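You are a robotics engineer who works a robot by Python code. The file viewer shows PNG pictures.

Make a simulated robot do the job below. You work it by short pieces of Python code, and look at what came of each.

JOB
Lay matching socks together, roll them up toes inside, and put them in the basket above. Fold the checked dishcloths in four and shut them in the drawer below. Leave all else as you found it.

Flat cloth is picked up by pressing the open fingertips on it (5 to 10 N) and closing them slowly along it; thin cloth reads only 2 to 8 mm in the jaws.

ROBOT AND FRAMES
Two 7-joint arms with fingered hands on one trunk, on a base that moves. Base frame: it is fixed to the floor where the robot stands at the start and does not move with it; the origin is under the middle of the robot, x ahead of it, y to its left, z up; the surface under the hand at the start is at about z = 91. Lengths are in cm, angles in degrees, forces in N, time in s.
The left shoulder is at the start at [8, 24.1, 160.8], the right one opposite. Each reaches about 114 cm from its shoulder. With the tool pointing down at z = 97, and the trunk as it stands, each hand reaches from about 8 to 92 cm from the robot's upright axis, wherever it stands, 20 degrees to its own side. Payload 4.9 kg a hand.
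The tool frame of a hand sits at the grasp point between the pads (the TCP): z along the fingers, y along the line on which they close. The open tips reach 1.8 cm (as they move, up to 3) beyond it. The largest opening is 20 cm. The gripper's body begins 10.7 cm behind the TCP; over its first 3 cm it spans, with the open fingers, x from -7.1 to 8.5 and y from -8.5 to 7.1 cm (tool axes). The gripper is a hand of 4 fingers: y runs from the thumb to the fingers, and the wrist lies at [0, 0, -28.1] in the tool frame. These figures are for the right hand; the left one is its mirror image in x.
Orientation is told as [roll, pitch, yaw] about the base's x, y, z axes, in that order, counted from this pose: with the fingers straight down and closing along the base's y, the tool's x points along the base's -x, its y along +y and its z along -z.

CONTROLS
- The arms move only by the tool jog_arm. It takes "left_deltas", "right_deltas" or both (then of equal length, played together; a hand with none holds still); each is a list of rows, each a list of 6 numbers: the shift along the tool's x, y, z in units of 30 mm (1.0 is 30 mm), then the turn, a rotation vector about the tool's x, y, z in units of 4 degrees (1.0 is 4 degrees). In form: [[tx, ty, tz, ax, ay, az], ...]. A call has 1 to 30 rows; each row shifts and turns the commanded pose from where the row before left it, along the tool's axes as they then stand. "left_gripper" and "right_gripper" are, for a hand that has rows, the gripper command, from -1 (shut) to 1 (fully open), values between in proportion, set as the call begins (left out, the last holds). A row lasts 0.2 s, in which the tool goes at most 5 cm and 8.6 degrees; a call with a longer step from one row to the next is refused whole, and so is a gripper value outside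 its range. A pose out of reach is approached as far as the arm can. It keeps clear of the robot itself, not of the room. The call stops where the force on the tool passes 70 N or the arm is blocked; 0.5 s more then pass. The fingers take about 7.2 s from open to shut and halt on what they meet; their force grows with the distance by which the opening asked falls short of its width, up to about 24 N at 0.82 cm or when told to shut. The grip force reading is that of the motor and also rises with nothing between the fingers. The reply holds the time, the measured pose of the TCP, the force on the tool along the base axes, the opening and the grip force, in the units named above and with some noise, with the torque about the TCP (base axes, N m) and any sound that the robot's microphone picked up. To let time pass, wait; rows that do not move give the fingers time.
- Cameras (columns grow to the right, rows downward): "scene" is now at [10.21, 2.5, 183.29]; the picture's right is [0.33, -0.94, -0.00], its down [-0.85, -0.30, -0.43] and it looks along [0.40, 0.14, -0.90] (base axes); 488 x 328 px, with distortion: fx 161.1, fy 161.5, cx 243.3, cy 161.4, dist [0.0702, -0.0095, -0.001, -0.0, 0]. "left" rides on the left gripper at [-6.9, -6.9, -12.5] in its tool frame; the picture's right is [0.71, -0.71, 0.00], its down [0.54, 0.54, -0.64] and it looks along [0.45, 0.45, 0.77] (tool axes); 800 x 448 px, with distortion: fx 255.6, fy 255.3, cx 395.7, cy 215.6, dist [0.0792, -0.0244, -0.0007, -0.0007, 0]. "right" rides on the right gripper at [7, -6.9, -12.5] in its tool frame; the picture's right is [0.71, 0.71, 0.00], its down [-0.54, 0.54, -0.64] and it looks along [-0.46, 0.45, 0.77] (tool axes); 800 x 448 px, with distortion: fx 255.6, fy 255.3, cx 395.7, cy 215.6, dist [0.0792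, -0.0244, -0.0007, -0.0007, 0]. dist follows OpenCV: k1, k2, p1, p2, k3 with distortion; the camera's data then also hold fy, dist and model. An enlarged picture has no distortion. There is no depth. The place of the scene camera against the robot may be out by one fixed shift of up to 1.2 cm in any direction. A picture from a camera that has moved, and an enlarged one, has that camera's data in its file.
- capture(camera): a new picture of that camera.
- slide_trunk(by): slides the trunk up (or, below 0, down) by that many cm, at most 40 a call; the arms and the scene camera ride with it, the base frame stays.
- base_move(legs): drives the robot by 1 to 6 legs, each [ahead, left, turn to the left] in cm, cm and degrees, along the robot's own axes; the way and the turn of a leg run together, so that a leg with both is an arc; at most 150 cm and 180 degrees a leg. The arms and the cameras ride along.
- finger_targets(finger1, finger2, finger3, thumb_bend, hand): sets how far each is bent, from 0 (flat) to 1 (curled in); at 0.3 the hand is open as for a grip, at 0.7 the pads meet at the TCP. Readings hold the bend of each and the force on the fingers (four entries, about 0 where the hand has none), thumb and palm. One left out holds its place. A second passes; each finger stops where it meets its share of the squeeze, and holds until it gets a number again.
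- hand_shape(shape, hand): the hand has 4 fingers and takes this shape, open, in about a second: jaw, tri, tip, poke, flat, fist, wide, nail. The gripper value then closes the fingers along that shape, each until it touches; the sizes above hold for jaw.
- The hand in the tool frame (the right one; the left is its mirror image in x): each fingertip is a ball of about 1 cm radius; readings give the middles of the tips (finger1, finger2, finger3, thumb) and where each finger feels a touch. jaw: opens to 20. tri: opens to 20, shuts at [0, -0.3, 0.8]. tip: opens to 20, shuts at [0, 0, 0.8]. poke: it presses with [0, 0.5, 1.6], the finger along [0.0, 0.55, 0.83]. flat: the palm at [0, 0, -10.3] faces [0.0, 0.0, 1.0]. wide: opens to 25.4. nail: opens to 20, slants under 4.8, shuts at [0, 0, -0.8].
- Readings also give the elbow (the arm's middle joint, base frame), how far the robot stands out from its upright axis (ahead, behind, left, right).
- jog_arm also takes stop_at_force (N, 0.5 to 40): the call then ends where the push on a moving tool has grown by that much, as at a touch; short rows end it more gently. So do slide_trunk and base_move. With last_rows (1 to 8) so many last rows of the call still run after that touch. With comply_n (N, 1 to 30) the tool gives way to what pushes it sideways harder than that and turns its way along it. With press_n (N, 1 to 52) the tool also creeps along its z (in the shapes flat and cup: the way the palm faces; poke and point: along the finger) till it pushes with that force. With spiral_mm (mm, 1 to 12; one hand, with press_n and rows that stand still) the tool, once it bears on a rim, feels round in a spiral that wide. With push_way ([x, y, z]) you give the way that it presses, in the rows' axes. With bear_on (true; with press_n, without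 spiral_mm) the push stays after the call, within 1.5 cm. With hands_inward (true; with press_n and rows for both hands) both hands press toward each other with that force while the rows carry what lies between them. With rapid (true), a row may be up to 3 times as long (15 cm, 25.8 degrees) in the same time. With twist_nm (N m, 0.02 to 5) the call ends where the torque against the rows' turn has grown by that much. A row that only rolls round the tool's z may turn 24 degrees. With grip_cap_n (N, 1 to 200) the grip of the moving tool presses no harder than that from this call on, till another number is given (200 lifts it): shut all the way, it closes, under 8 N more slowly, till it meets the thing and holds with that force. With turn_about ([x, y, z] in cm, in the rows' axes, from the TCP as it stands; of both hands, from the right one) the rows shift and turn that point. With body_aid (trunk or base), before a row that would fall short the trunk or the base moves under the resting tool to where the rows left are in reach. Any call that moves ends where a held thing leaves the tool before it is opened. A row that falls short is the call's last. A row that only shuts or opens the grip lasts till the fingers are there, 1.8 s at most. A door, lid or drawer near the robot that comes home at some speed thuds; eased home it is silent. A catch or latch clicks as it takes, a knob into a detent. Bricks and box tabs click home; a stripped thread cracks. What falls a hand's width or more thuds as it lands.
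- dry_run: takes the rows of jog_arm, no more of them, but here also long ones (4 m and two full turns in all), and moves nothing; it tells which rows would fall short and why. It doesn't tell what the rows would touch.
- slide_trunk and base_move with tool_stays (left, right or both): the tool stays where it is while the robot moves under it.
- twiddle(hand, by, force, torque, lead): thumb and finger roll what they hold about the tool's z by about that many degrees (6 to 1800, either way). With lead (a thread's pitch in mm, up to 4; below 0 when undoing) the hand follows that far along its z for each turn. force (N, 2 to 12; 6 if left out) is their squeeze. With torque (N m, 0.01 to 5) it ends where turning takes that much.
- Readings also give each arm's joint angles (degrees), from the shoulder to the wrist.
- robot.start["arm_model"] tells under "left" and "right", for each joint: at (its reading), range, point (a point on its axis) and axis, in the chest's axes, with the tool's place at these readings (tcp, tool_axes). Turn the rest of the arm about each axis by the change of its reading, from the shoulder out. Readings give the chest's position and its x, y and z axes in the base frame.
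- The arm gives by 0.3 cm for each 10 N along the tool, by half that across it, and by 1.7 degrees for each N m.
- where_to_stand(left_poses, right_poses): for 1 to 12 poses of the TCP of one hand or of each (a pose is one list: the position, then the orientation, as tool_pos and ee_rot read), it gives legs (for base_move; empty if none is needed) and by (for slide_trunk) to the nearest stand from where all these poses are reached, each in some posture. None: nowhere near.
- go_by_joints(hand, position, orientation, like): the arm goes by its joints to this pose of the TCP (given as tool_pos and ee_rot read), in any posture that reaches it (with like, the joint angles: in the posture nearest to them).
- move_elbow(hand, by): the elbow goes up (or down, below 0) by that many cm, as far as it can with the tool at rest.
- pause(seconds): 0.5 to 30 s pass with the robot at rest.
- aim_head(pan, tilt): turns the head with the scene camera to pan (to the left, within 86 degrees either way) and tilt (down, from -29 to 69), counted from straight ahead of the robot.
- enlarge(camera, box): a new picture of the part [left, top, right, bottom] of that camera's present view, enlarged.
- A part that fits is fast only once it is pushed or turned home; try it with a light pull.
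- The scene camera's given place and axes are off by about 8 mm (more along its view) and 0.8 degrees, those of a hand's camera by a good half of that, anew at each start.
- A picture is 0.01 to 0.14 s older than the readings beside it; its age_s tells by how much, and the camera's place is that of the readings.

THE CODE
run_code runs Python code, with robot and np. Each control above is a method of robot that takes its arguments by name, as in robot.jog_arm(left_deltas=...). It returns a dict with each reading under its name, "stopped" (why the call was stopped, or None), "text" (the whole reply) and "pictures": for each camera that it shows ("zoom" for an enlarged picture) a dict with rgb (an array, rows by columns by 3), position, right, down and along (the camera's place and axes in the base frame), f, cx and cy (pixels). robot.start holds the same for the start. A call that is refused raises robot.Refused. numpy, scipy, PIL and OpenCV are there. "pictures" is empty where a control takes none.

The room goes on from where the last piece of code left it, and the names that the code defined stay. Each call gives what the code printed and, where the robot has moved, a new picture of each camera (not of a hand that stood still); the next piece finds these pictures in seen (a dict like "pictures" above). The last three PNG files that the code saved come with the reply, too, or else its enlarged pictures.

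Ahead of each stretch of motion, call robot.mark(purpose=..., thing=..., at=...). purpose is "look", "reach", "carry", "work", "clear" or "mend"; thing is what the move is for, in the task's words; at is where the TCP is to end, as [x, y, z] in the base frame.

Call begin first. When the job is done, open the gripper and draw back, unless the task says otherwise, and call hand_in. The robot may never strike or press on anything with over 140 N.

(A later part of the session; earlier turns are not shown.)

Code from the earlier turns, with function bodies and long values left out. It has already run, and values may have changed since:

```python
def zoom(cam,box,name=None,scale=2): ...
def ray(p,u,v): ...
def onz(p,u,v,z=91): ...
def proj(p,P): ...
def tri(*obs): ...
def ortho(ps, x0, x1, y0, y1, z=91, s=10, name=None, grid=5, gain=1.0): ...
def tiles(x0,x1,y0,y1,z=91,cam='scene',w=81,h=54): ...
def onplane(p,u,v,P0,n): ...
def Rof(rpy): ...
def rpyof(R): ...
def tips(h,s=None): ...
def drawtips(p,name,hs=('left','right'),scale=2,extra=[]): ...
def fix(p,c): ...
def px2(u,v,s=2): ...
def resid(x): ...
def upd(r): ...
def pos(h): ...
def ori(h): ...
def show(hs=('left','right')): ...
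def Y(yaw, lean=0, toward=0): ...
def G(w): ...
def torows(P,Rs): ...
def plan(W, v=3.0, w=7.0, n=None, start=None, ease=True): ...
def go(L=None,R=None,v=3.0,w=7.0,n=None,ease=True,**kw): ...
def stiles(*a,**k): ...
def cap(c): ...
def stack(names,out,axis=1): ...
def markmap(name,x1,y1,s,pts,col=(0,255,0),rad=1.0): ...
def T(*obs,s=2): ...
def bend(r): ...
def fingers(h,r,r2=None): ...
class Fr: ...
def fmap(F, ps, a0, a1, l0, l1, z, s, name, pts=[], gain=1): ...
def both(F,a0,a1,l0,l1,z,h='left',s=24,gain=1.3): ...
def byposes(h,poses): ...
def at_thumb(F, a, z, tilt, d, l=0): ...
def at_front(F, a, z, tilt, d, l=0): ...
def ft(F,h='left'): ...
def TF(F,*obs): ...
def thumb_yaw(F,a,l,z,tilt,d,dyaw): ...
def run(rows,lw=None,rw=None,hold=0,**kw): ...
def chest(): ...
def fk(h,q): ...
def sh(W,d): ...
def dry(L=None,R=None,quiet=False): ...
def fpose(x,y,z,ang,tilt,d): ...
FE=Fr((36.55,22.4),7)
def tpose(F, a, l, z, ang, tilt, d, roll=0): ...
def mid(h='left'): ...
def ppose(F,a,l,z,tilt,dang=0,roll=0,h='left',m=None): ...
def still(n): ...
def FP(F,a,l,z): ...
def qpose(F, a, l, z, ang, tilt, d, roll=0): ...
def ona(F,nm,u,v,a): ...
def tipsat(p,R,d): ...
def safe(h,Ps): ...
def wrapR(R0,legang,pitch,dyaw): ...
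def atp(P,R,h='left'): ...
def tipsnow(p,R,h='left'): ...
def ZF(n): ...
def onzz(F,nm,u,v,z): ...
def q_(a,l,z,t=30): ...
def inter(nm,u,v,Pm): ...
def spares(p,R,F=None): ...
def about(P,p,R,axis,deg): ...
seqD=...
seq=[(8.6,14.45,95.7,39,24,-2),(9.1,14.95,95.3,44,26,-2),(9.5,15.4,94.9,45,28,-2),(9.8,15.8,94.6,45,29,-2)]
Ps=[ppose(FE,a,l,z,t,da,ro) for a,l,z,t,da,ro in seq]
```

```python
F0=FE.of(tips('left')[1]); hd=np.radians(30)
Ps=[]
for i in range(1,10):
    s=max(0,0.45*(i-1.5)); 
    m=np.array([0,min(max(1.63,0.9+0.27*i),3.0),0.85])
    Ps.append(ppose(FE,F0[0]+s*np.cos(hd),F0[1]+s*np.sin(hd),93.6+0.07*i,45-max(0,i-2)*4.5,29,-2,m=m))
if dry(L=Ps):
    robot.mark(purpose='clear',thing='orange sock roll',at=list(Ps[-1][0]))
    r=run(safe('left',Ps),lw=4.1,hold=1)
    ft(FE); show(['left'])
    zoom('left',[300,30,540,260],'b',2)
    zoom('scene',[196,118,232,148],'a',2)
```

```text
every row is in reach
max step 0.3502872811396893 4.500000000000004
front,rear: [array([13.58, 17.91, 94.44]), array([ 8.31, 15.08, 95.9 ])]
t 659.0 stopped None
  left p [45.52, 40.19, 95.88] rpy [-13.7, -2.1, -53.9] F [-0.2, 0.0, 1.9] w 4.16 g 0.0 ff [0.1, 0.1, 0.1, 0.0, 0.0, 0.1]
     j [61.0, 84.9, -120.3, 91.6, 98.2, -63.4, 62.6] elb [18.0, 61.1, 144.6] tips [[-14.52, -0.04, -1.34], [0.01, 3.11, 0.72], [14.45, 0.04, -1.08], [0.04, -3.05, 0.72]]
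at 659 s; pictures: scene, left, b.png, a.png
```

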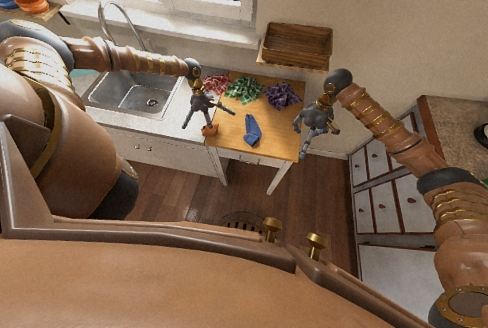

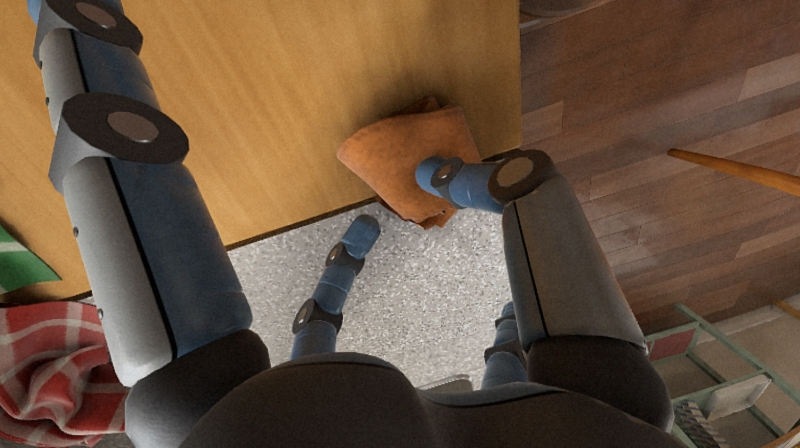

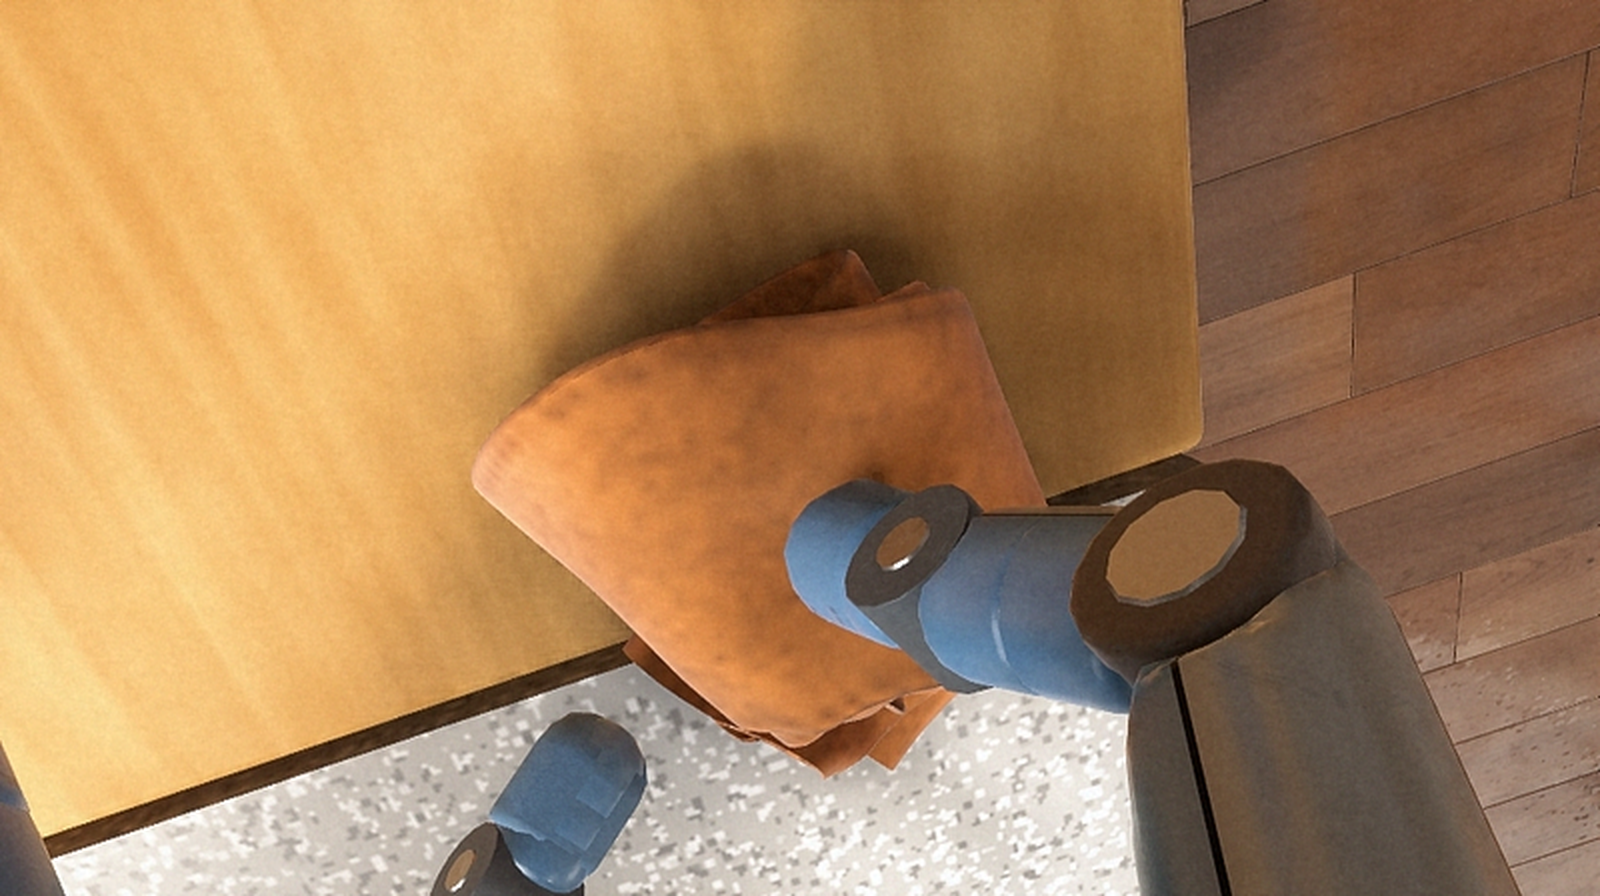

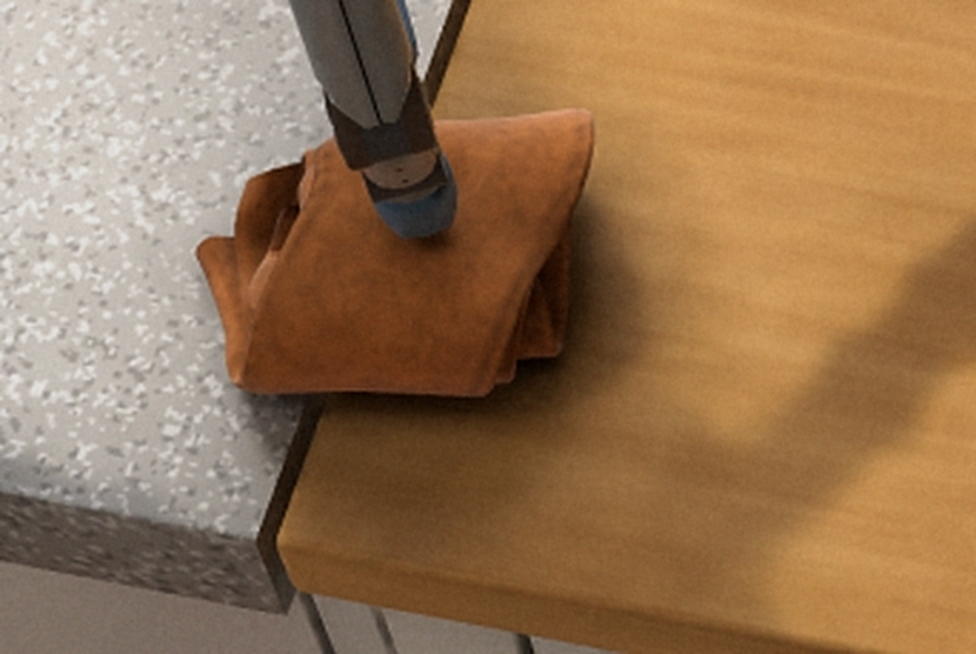

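```python
zoom('scene',[241,128,265,148],'a',2)
fmap(FE,stiles(35,68,0,32),-3,27,-18,4,92.4,30,'o2',tips('left'),1.8)
zoom('right',[470,180,620,330],'r',2)
```

```text
at 659 s; pictures: a.png, o2.png, r.png
```

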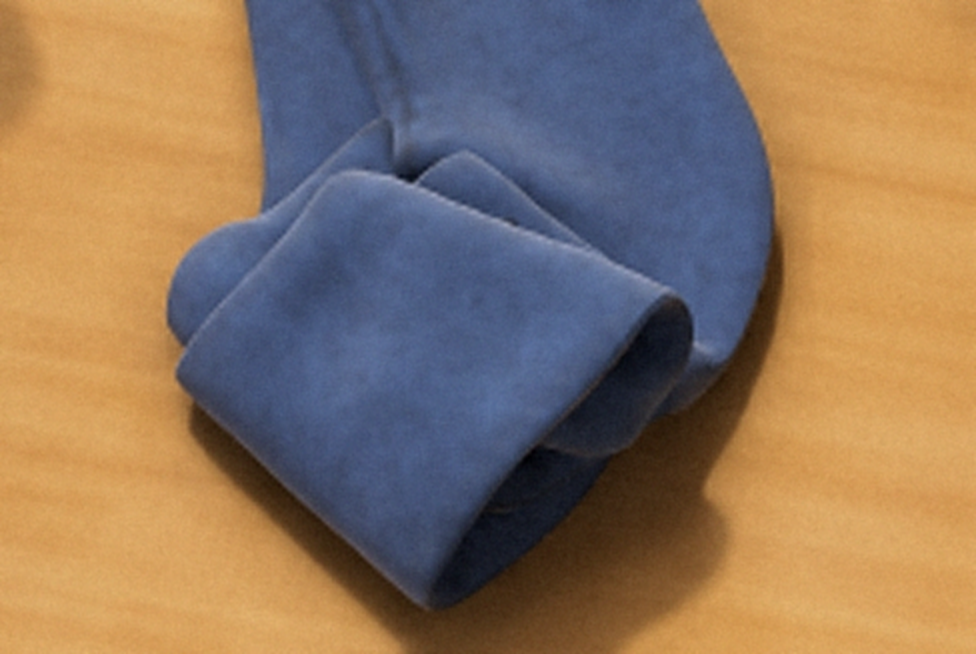

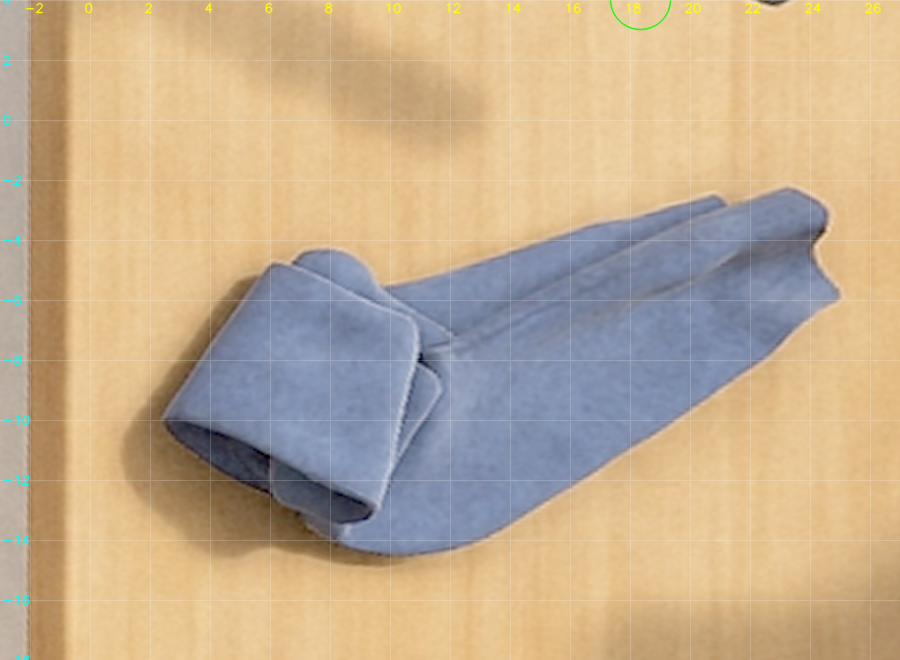

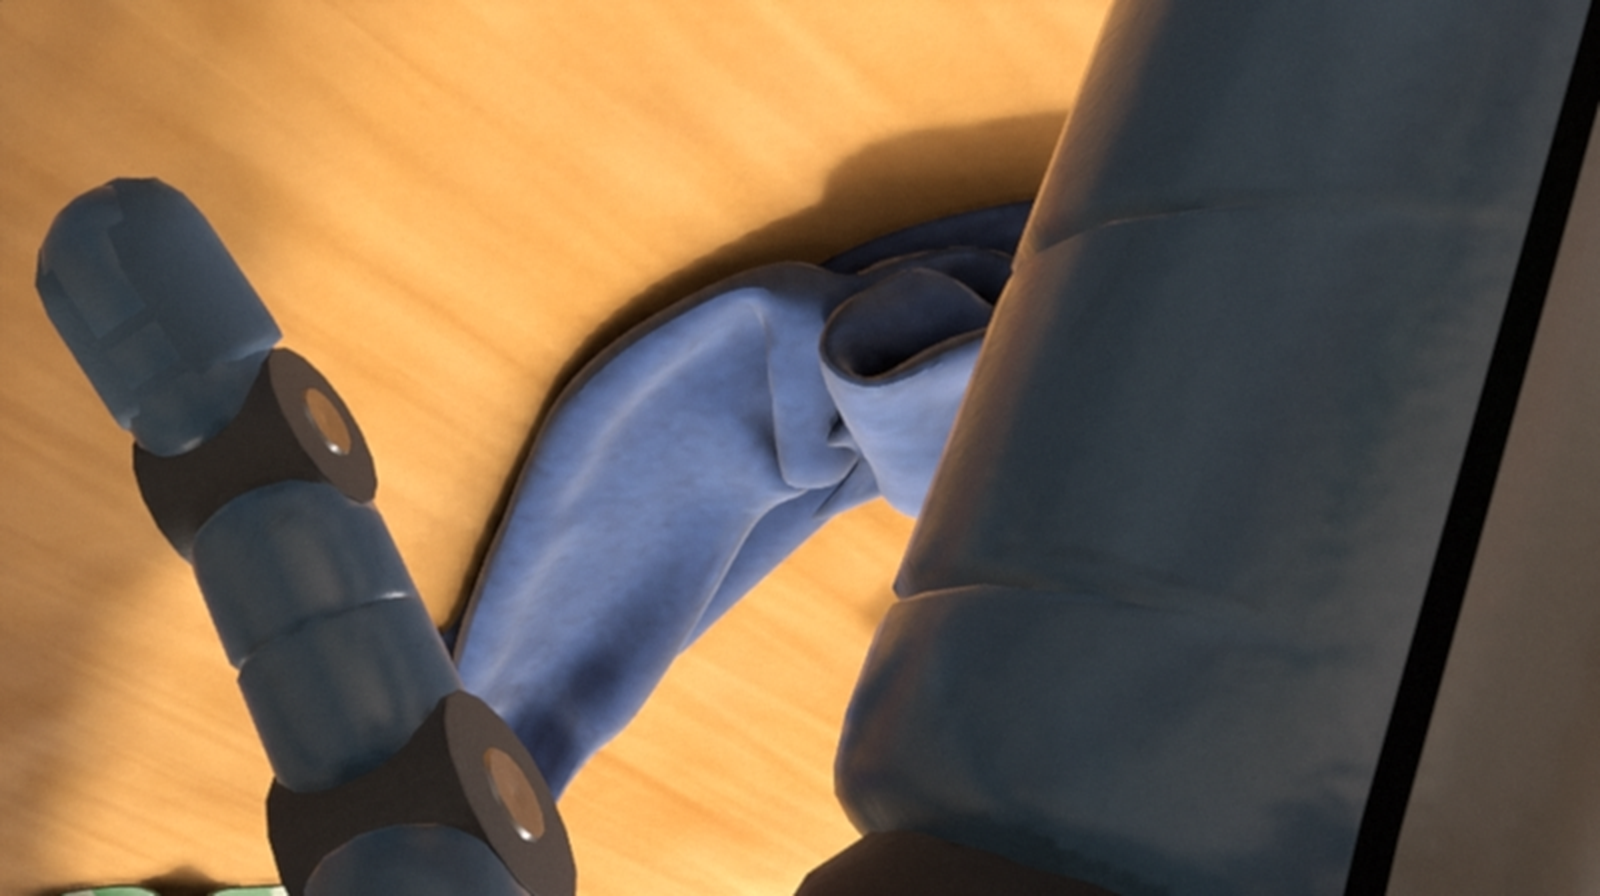

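```python
hdB=32  # world heading along the blue legs
W=[qpose(FE,13.8,17.8,97.6,36,10,6.6,0),qpose(FE,18,8,100.5,34,6,7.6,0),qpose(FE,23.2,-3.0,97.5,hdB,8,8.6,0),qpose(FE,23.9,-4.3,94.6,hdB,8,8.6,0)]
W2=[qpose(FE,23.9,-4.3,93.2,hdB,8,8.6,0),qpose(FE,23.8,-4.35,92.3,hdB,8,8.6,0),qpose(FE,22.6,-4.9,92.35,hdB,8,8.6,0),qpose(FE,21.3,-5.5,92.65,hdB,8,8.6,0)]
print([spares(*w) for w in (W[0],W[1],W[3],W2[1])])
if dry(L=W+W2):
    robot.mark(purpose='mend',thing='blue socks',at=list(W2[-1][0]))
    r=go(L=W,v=2.6,lw=6.7)
    ft(FE)
    zoom('scene',[196,118,232,148],'a',2)
    both(FE,-2,30,-18,2,91.9)
```

```text
[[array([ 18.4,   3.6, 100.2]), array([  4.2,  29.2, 100.2])], [array([ 21.5,  -6.6, 103. ]), array([  8.2,  19.4, 103. ])], [array([ 26.5, -19.2,  97.3]), array([14.1,  7.3, 97.3])], [array([ 26.4, -19.3,  95. ]), array([14. ,  7.2, 95. ])]]
every row is in reach
front,rear: [array([23.92, -4.37, 94.4 ]), array([16.18, -7.94, 95.63])]
at 662 s; pictures: scene, left, a.png, o.png
```

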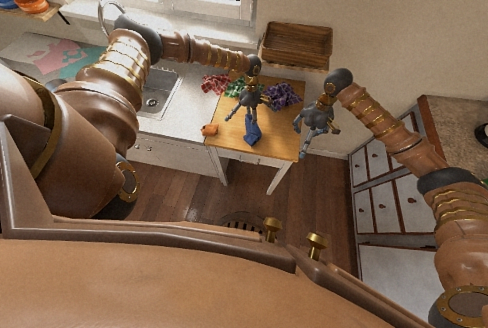

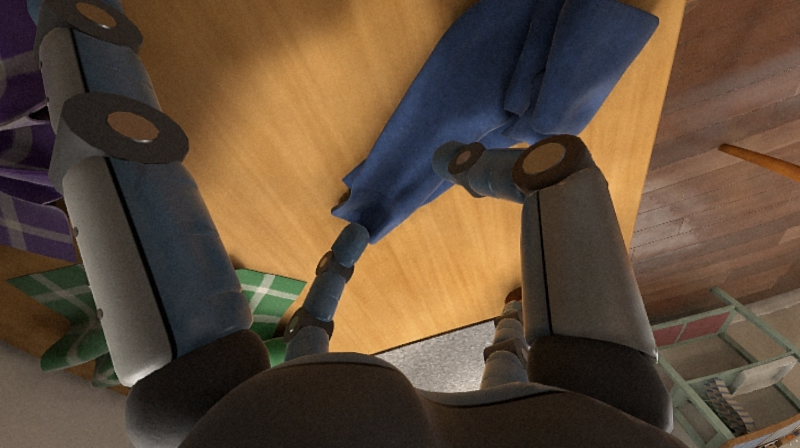

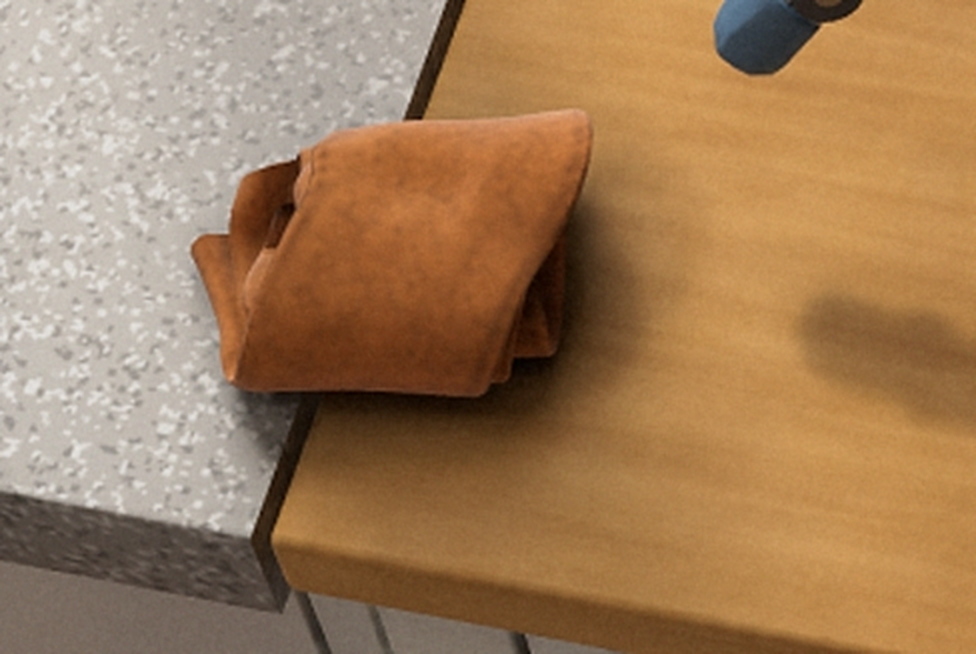

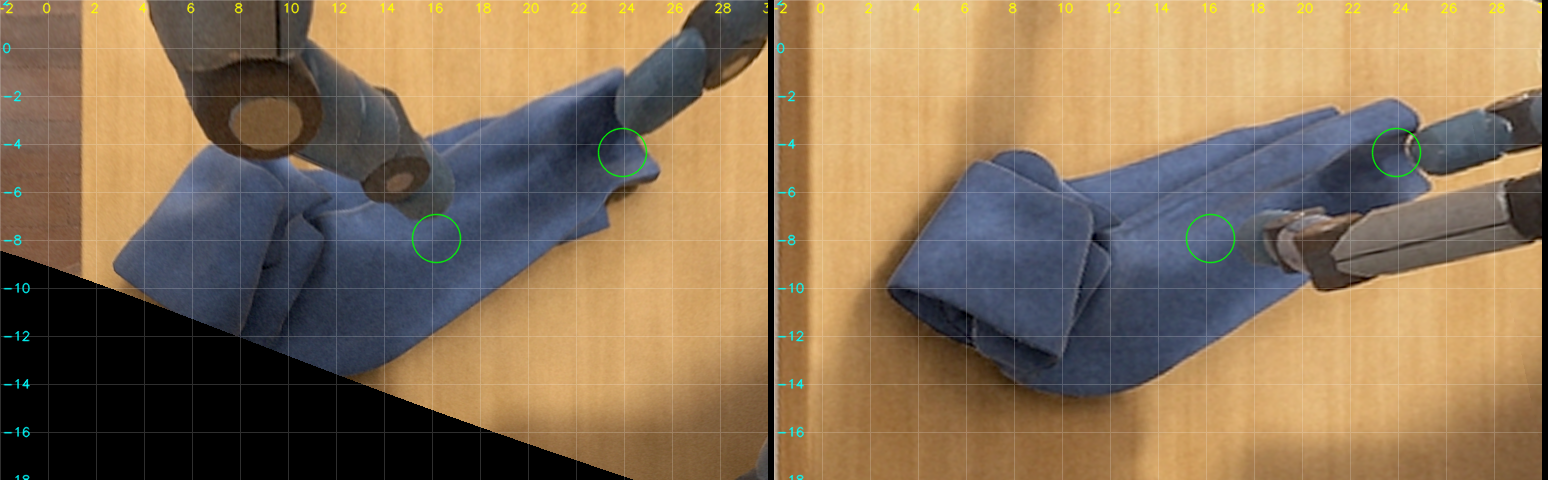

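```python
W2=[qpose(FE,23.7,-4.1,93.2,hdB,8,8.6,0),qpose(FE,23.6,-4.15,92.3,hdB,8,8.6,0),qpose(FE,22.7,-4.6,92.3,hdB,8,8.6,0),qpose(FE,21.7,-5.1,92.5,hdB,8,8.6,0)]
r=run(safe('left',W2),hold=1)
ft(FE); show(['left'])
both(FE,-2,30,-18,2,91.9)
```

```text
max step 1.2850507426060855 0.3001162312281825
front,rear: [array([21.75, -5.1 , 92.49]), array([14.04, -8.75, 93.7 ])]
t 663.7 stopped None
  left p [55.21, 17.77, 93.92] rpy [-7.8, 0.2, -57.6] F [-0.5, -1.5, 2.0] w 6.67 g 0.0 ff [0.1, 0.1, 0.0, 0.1, 0.1, 0.1]
     j [33.5, 81.5, -117.5, 81.3, 93.4, -62.9, 79.6] elb [32.0, 45.3, 142.0] tips [[-14.52, -0.04, -1.34], [-0.03, 4.34, 0.85], [14.45, 0.04, -1.08], [-0.02, -4.28, 0.81]]
at 664 s; pictures: scene, left, o.png
```

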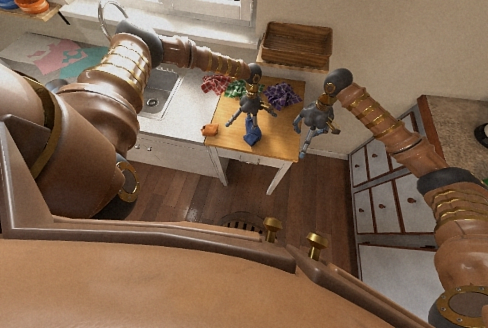

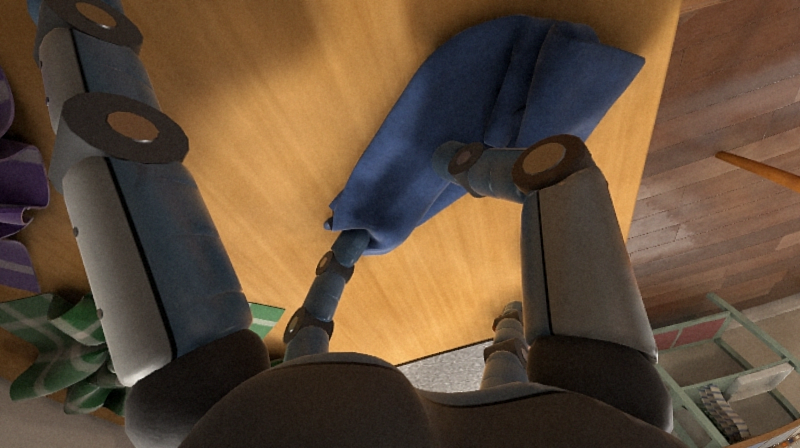

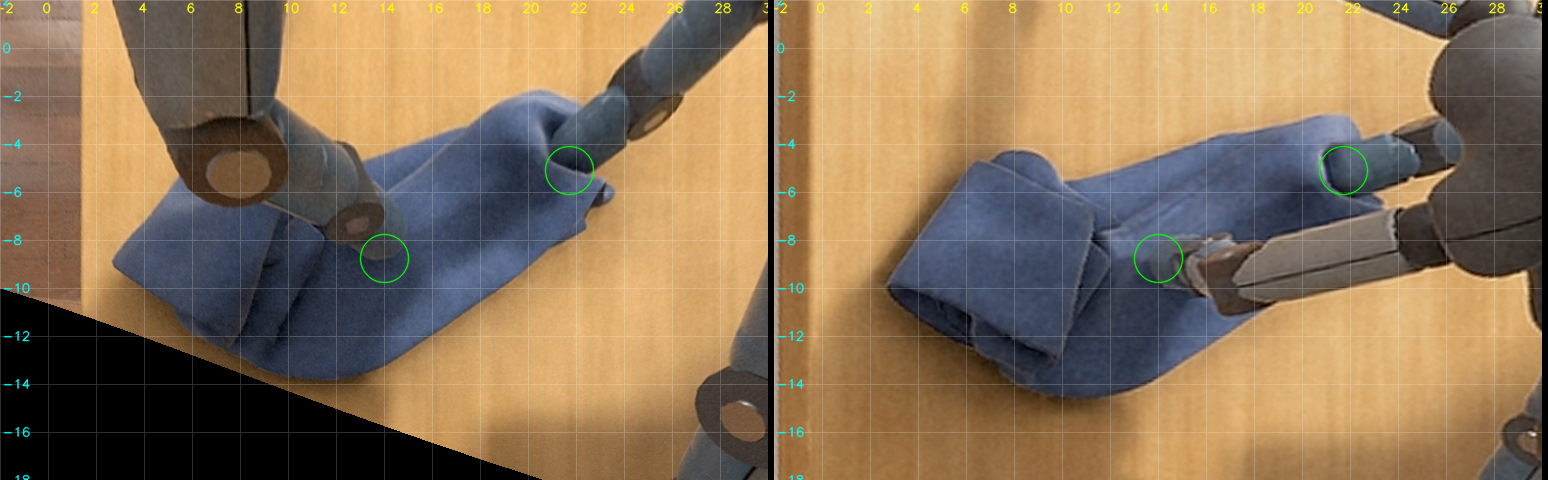

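```python
W=[qpose(FE,21.9,-5.05,93.8,hdB,6,8.6,0),qpose(FE,21.6,-5.2,95.2,hdB,3,8.6,0),qpose(FE,20.6,-5.7,95.6,hdB,0,8.6,0)]
r=run(safe('left',W),hold=1)
ft(FE)
both(FE,-2,30,-18,2,91.9)
zoom('left',[290,60,530,290],'b',2)
```

```text
max step 1.243213777810989 3.0000000000000004
front,rear: [array([20.64, -5.64, 95.5 ]), array([12.82, -9.28, 95.58])]
at 665 s; pictures: scene, left, o.png, b.png
```

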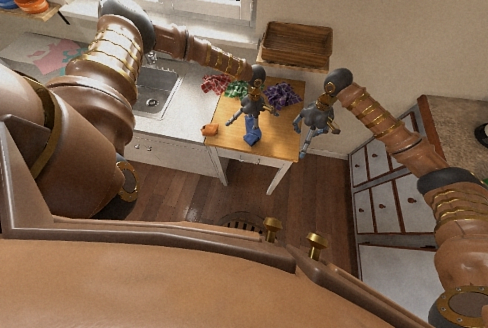

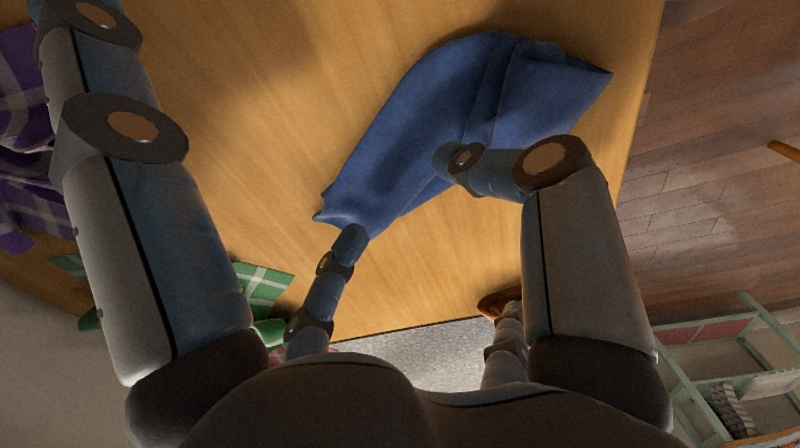

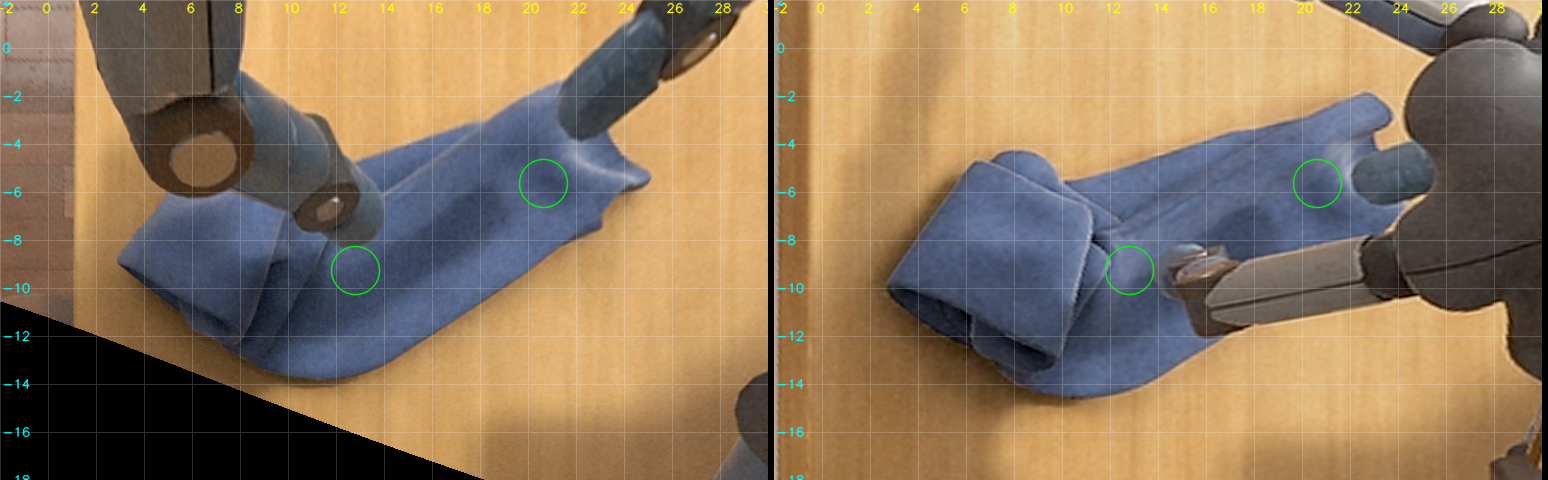

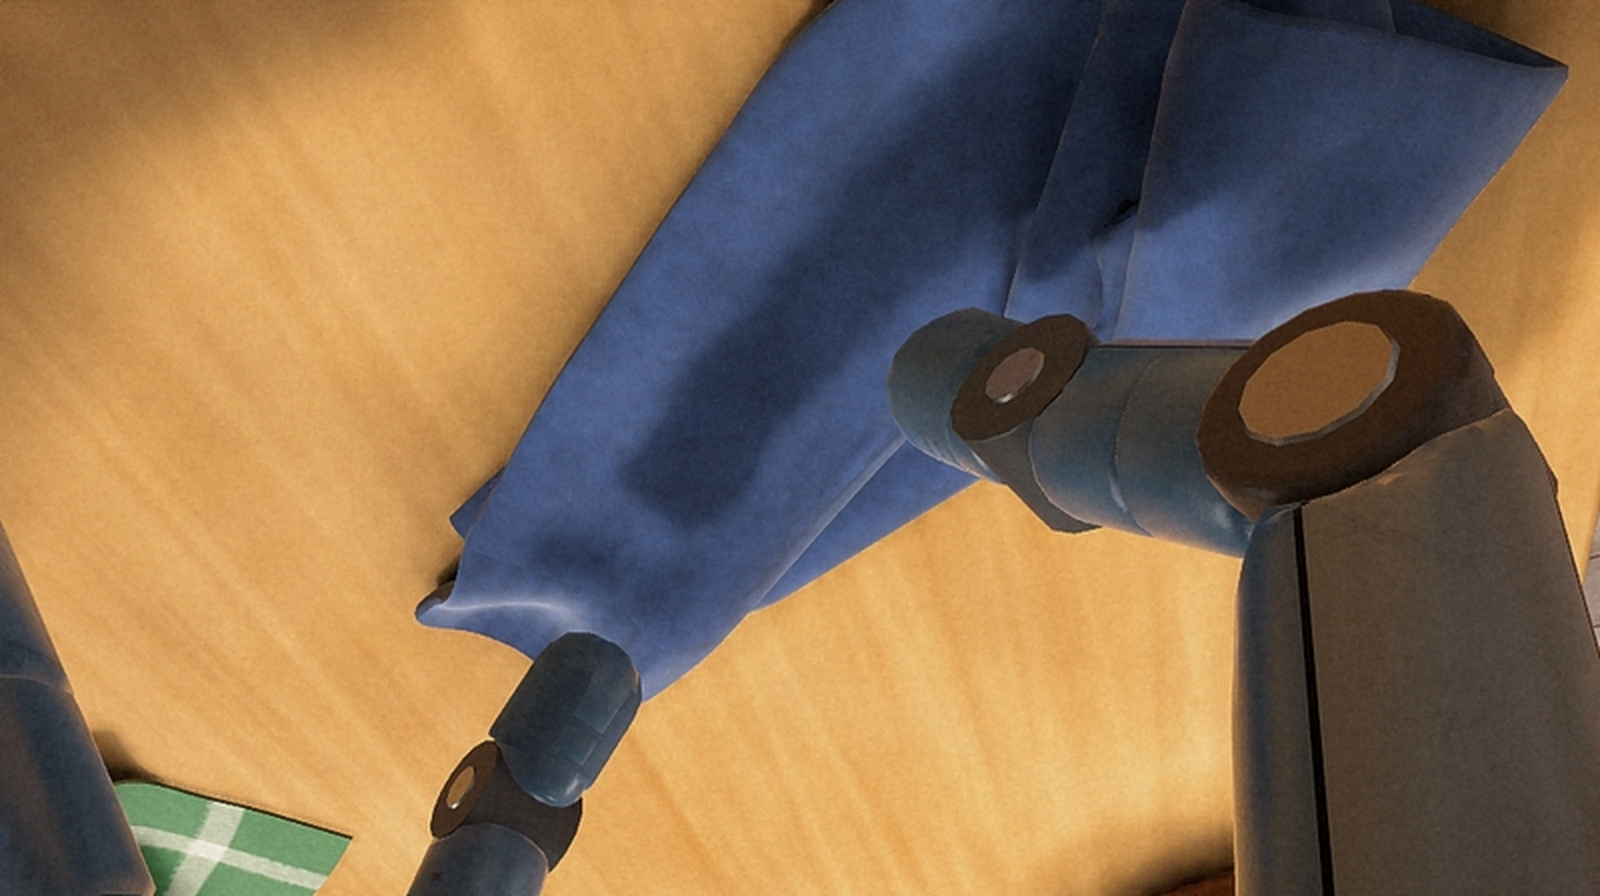

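```python
m0=np.array([0,0,0.8])
Wd=[ppose(FE,17.7,-7.0,94.2,0,25,0,m=m0),ppose(FE,17.3,-7.2,92.9,0,25,0,m=m0),ppose(FE,17.1,-7.3,92.12,0,25,0,m=m0)]
Wo=[ppose(FE,13,-5.9,92.12,0,33,0,m=m0),ppose(FE,8.5,-4.0,92.12,0,40,0,m=m0),ppose(FE,4.3,-2.8,92.12,0,43,0,m=m0)]
print(dry(L=Wd+Wo+[ppose(FE,17,-3.5,92.12,0,43,0,m=m0),qpose(FE,1.2,-6,95,0,-30,9,0),qpose(FE,1.2,-6,92.3,0,-42,5,0),ppose(FE,7,-6,94.5,45,5,0,m=m0)]))
robot.mark(purpose='mend',thing='blue socks',at=list(Wo[-1][0]))
r=run(safe('left',Wd),lw=5.1,hold=2)
ft(FE); show(['left'])
```

```text
every row is in reach
True
max step 1.7569090731614032 0.3162277298936352
front,rear: [array([19.53, -6.29, 92.49]), array([14.58, -8.49, 92.43])]
t 666.2 stopped None
  left p [54.42, 17.17, 93.04] rpy [0.0, 0.0, -58.1] F [-1.4, -1.6, 4.8] w 4.79 g 2.3 ff [0.0, 0.0, 0.1, 0.0, 0.0, 0.0]
     j [32.7, 84.0, -121.8, 88.5, 83.6, -58.1, 91.4] elb [32.5, 45.0, 143.6] tips [[-13.35, 0.0, -0.25], [-0.05, 2.66, 0.55], [12.94, 0.01, -0.03], [0.04, -2.76, 0.61]]
at 666 s; pictures: scene, left
```

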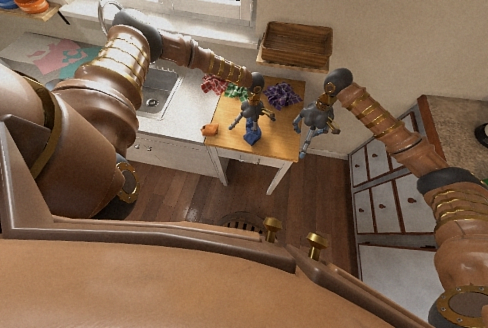

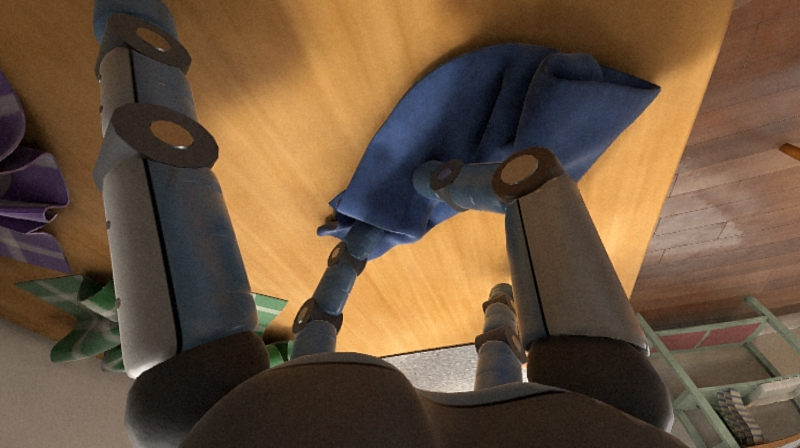

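```python
both(FE,-2,30,-18,2,91.9)
z0=pos('left')[2]-0.8-0.08
Wo=[ppose(FE,13,-5.9,z0,0,33,0,m=m0),ppose(FE,8.5,-4.1,z0,0,40,0,m=m0),ppose(FE,4.0,-3.2,z0,0,43,0,m=m0)]
r=go(L=Wo,v=1.2,hold=3)
ft(FE); show(['left'])
zoom('scene',[222,118,267,162],'a',2)
zoom('left',[300,0,700,260],'b',2)
```

```text
front,rear: [array([ 6.46, -1.18, 92.44]), array([ 1.97, -5.19, 92.44])]
t 669.9 stopped None
  left p [41.03, 19.72, 93.16] rpy [0.2, -0.6, -40.2] F [2.4, -2.1, 8.2] w 4.52 g 0.7 ff [0.0, 0.0, 0.0, 0.0, 0.0, 0.0]
     j [43.3, 85.4, -126.8, 111.6, 68.9, -57.8, 125.8] elb [27.9, 52.1, 144.4] tips [[-14.43, -0.09, -1.1], [-0.1, 3.09, 0.73], [14.1, 0.03, -0.89], [0.01, -2.93, 0.71]]
at 670 s; pictures: scene, left, o.png, a.png, b.png
```

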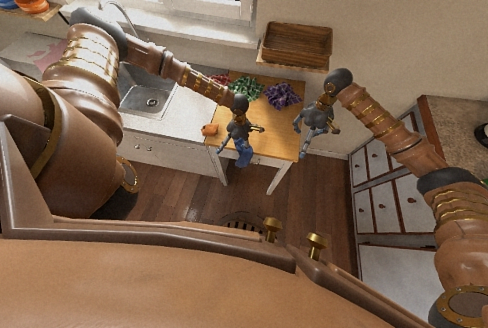

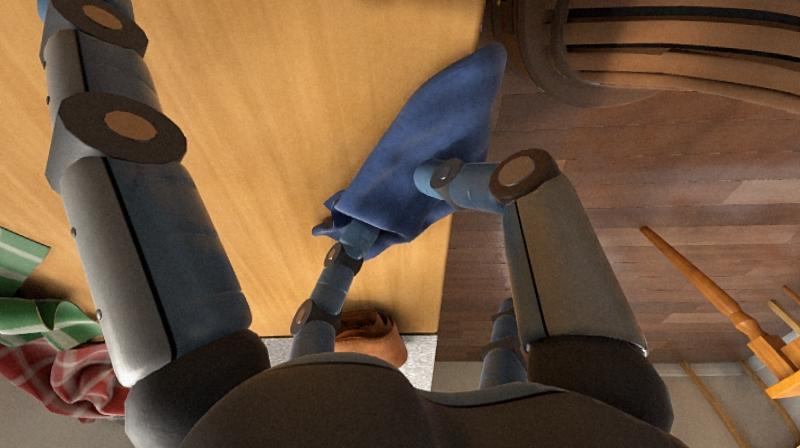

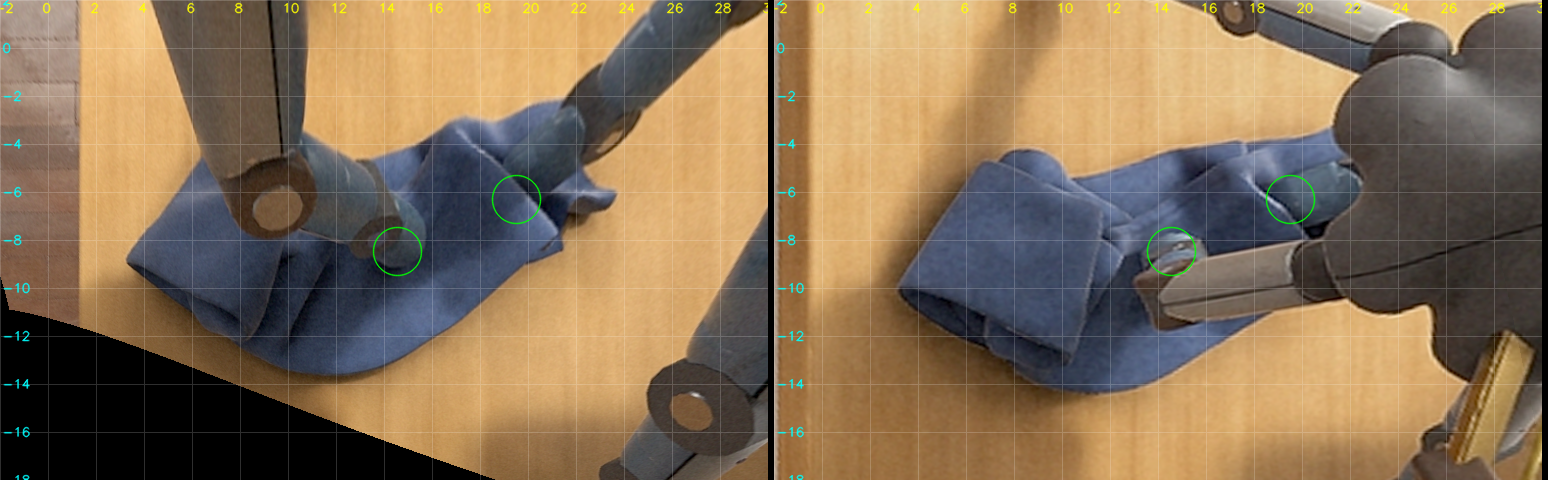

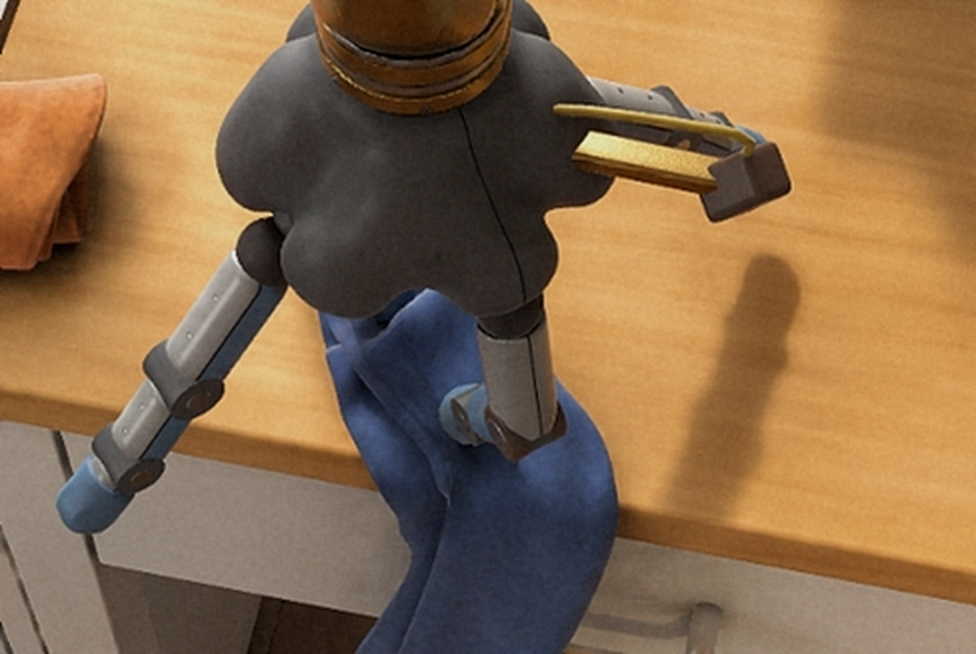

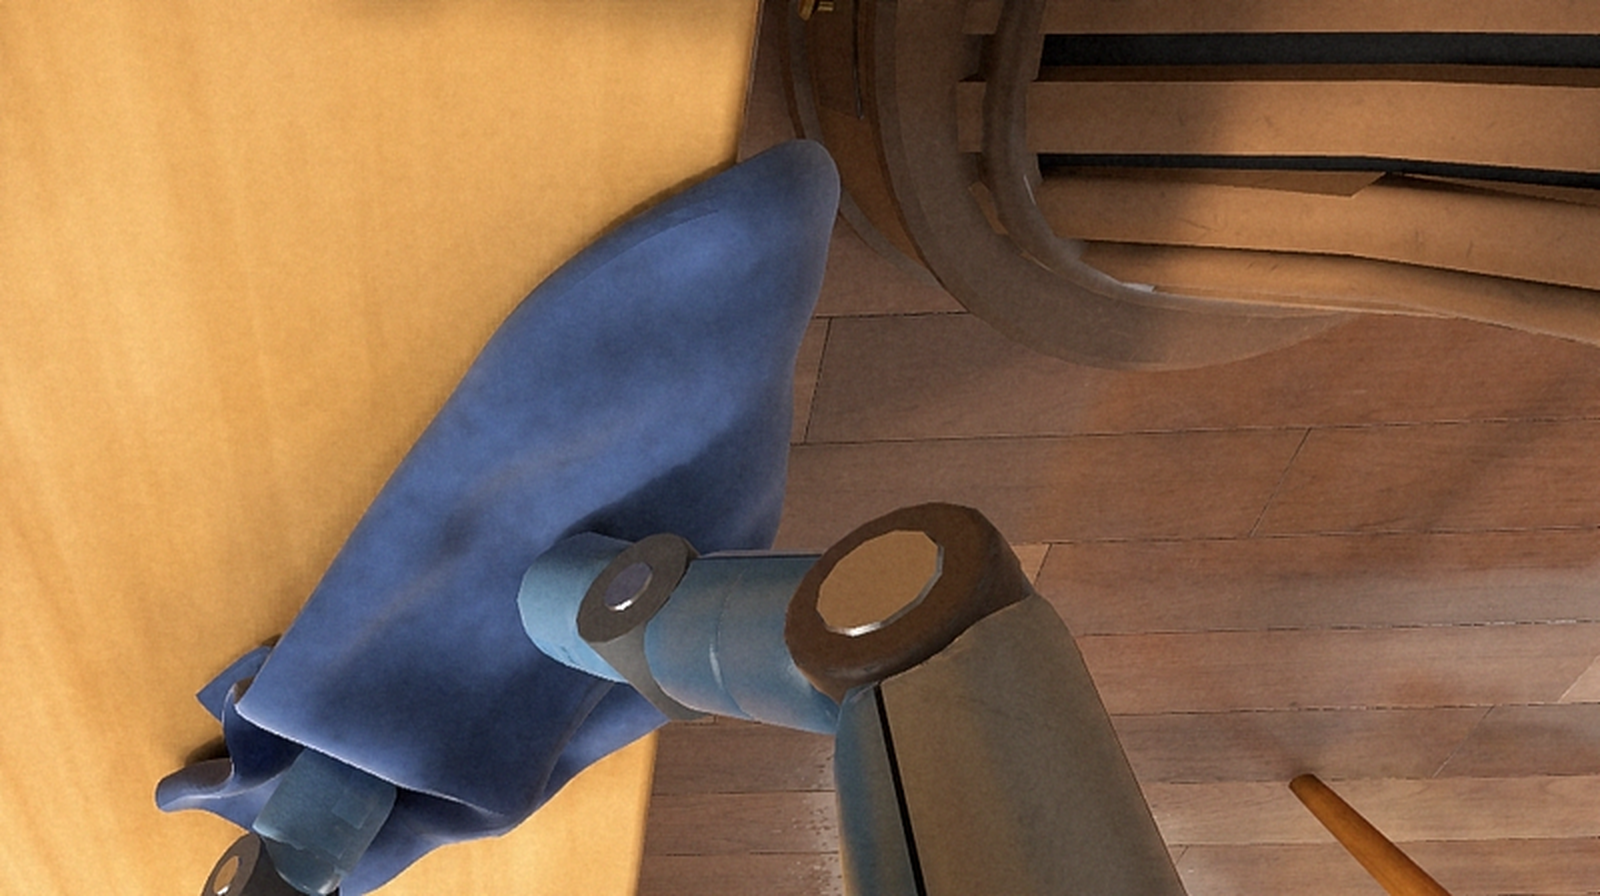

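```python
zoom('scene',[222,138,267,178],'a',2)
zoom('left',[320,295,420,375],'b',2)
```

```text
at 670 s; pictures: a.png, b.png
```

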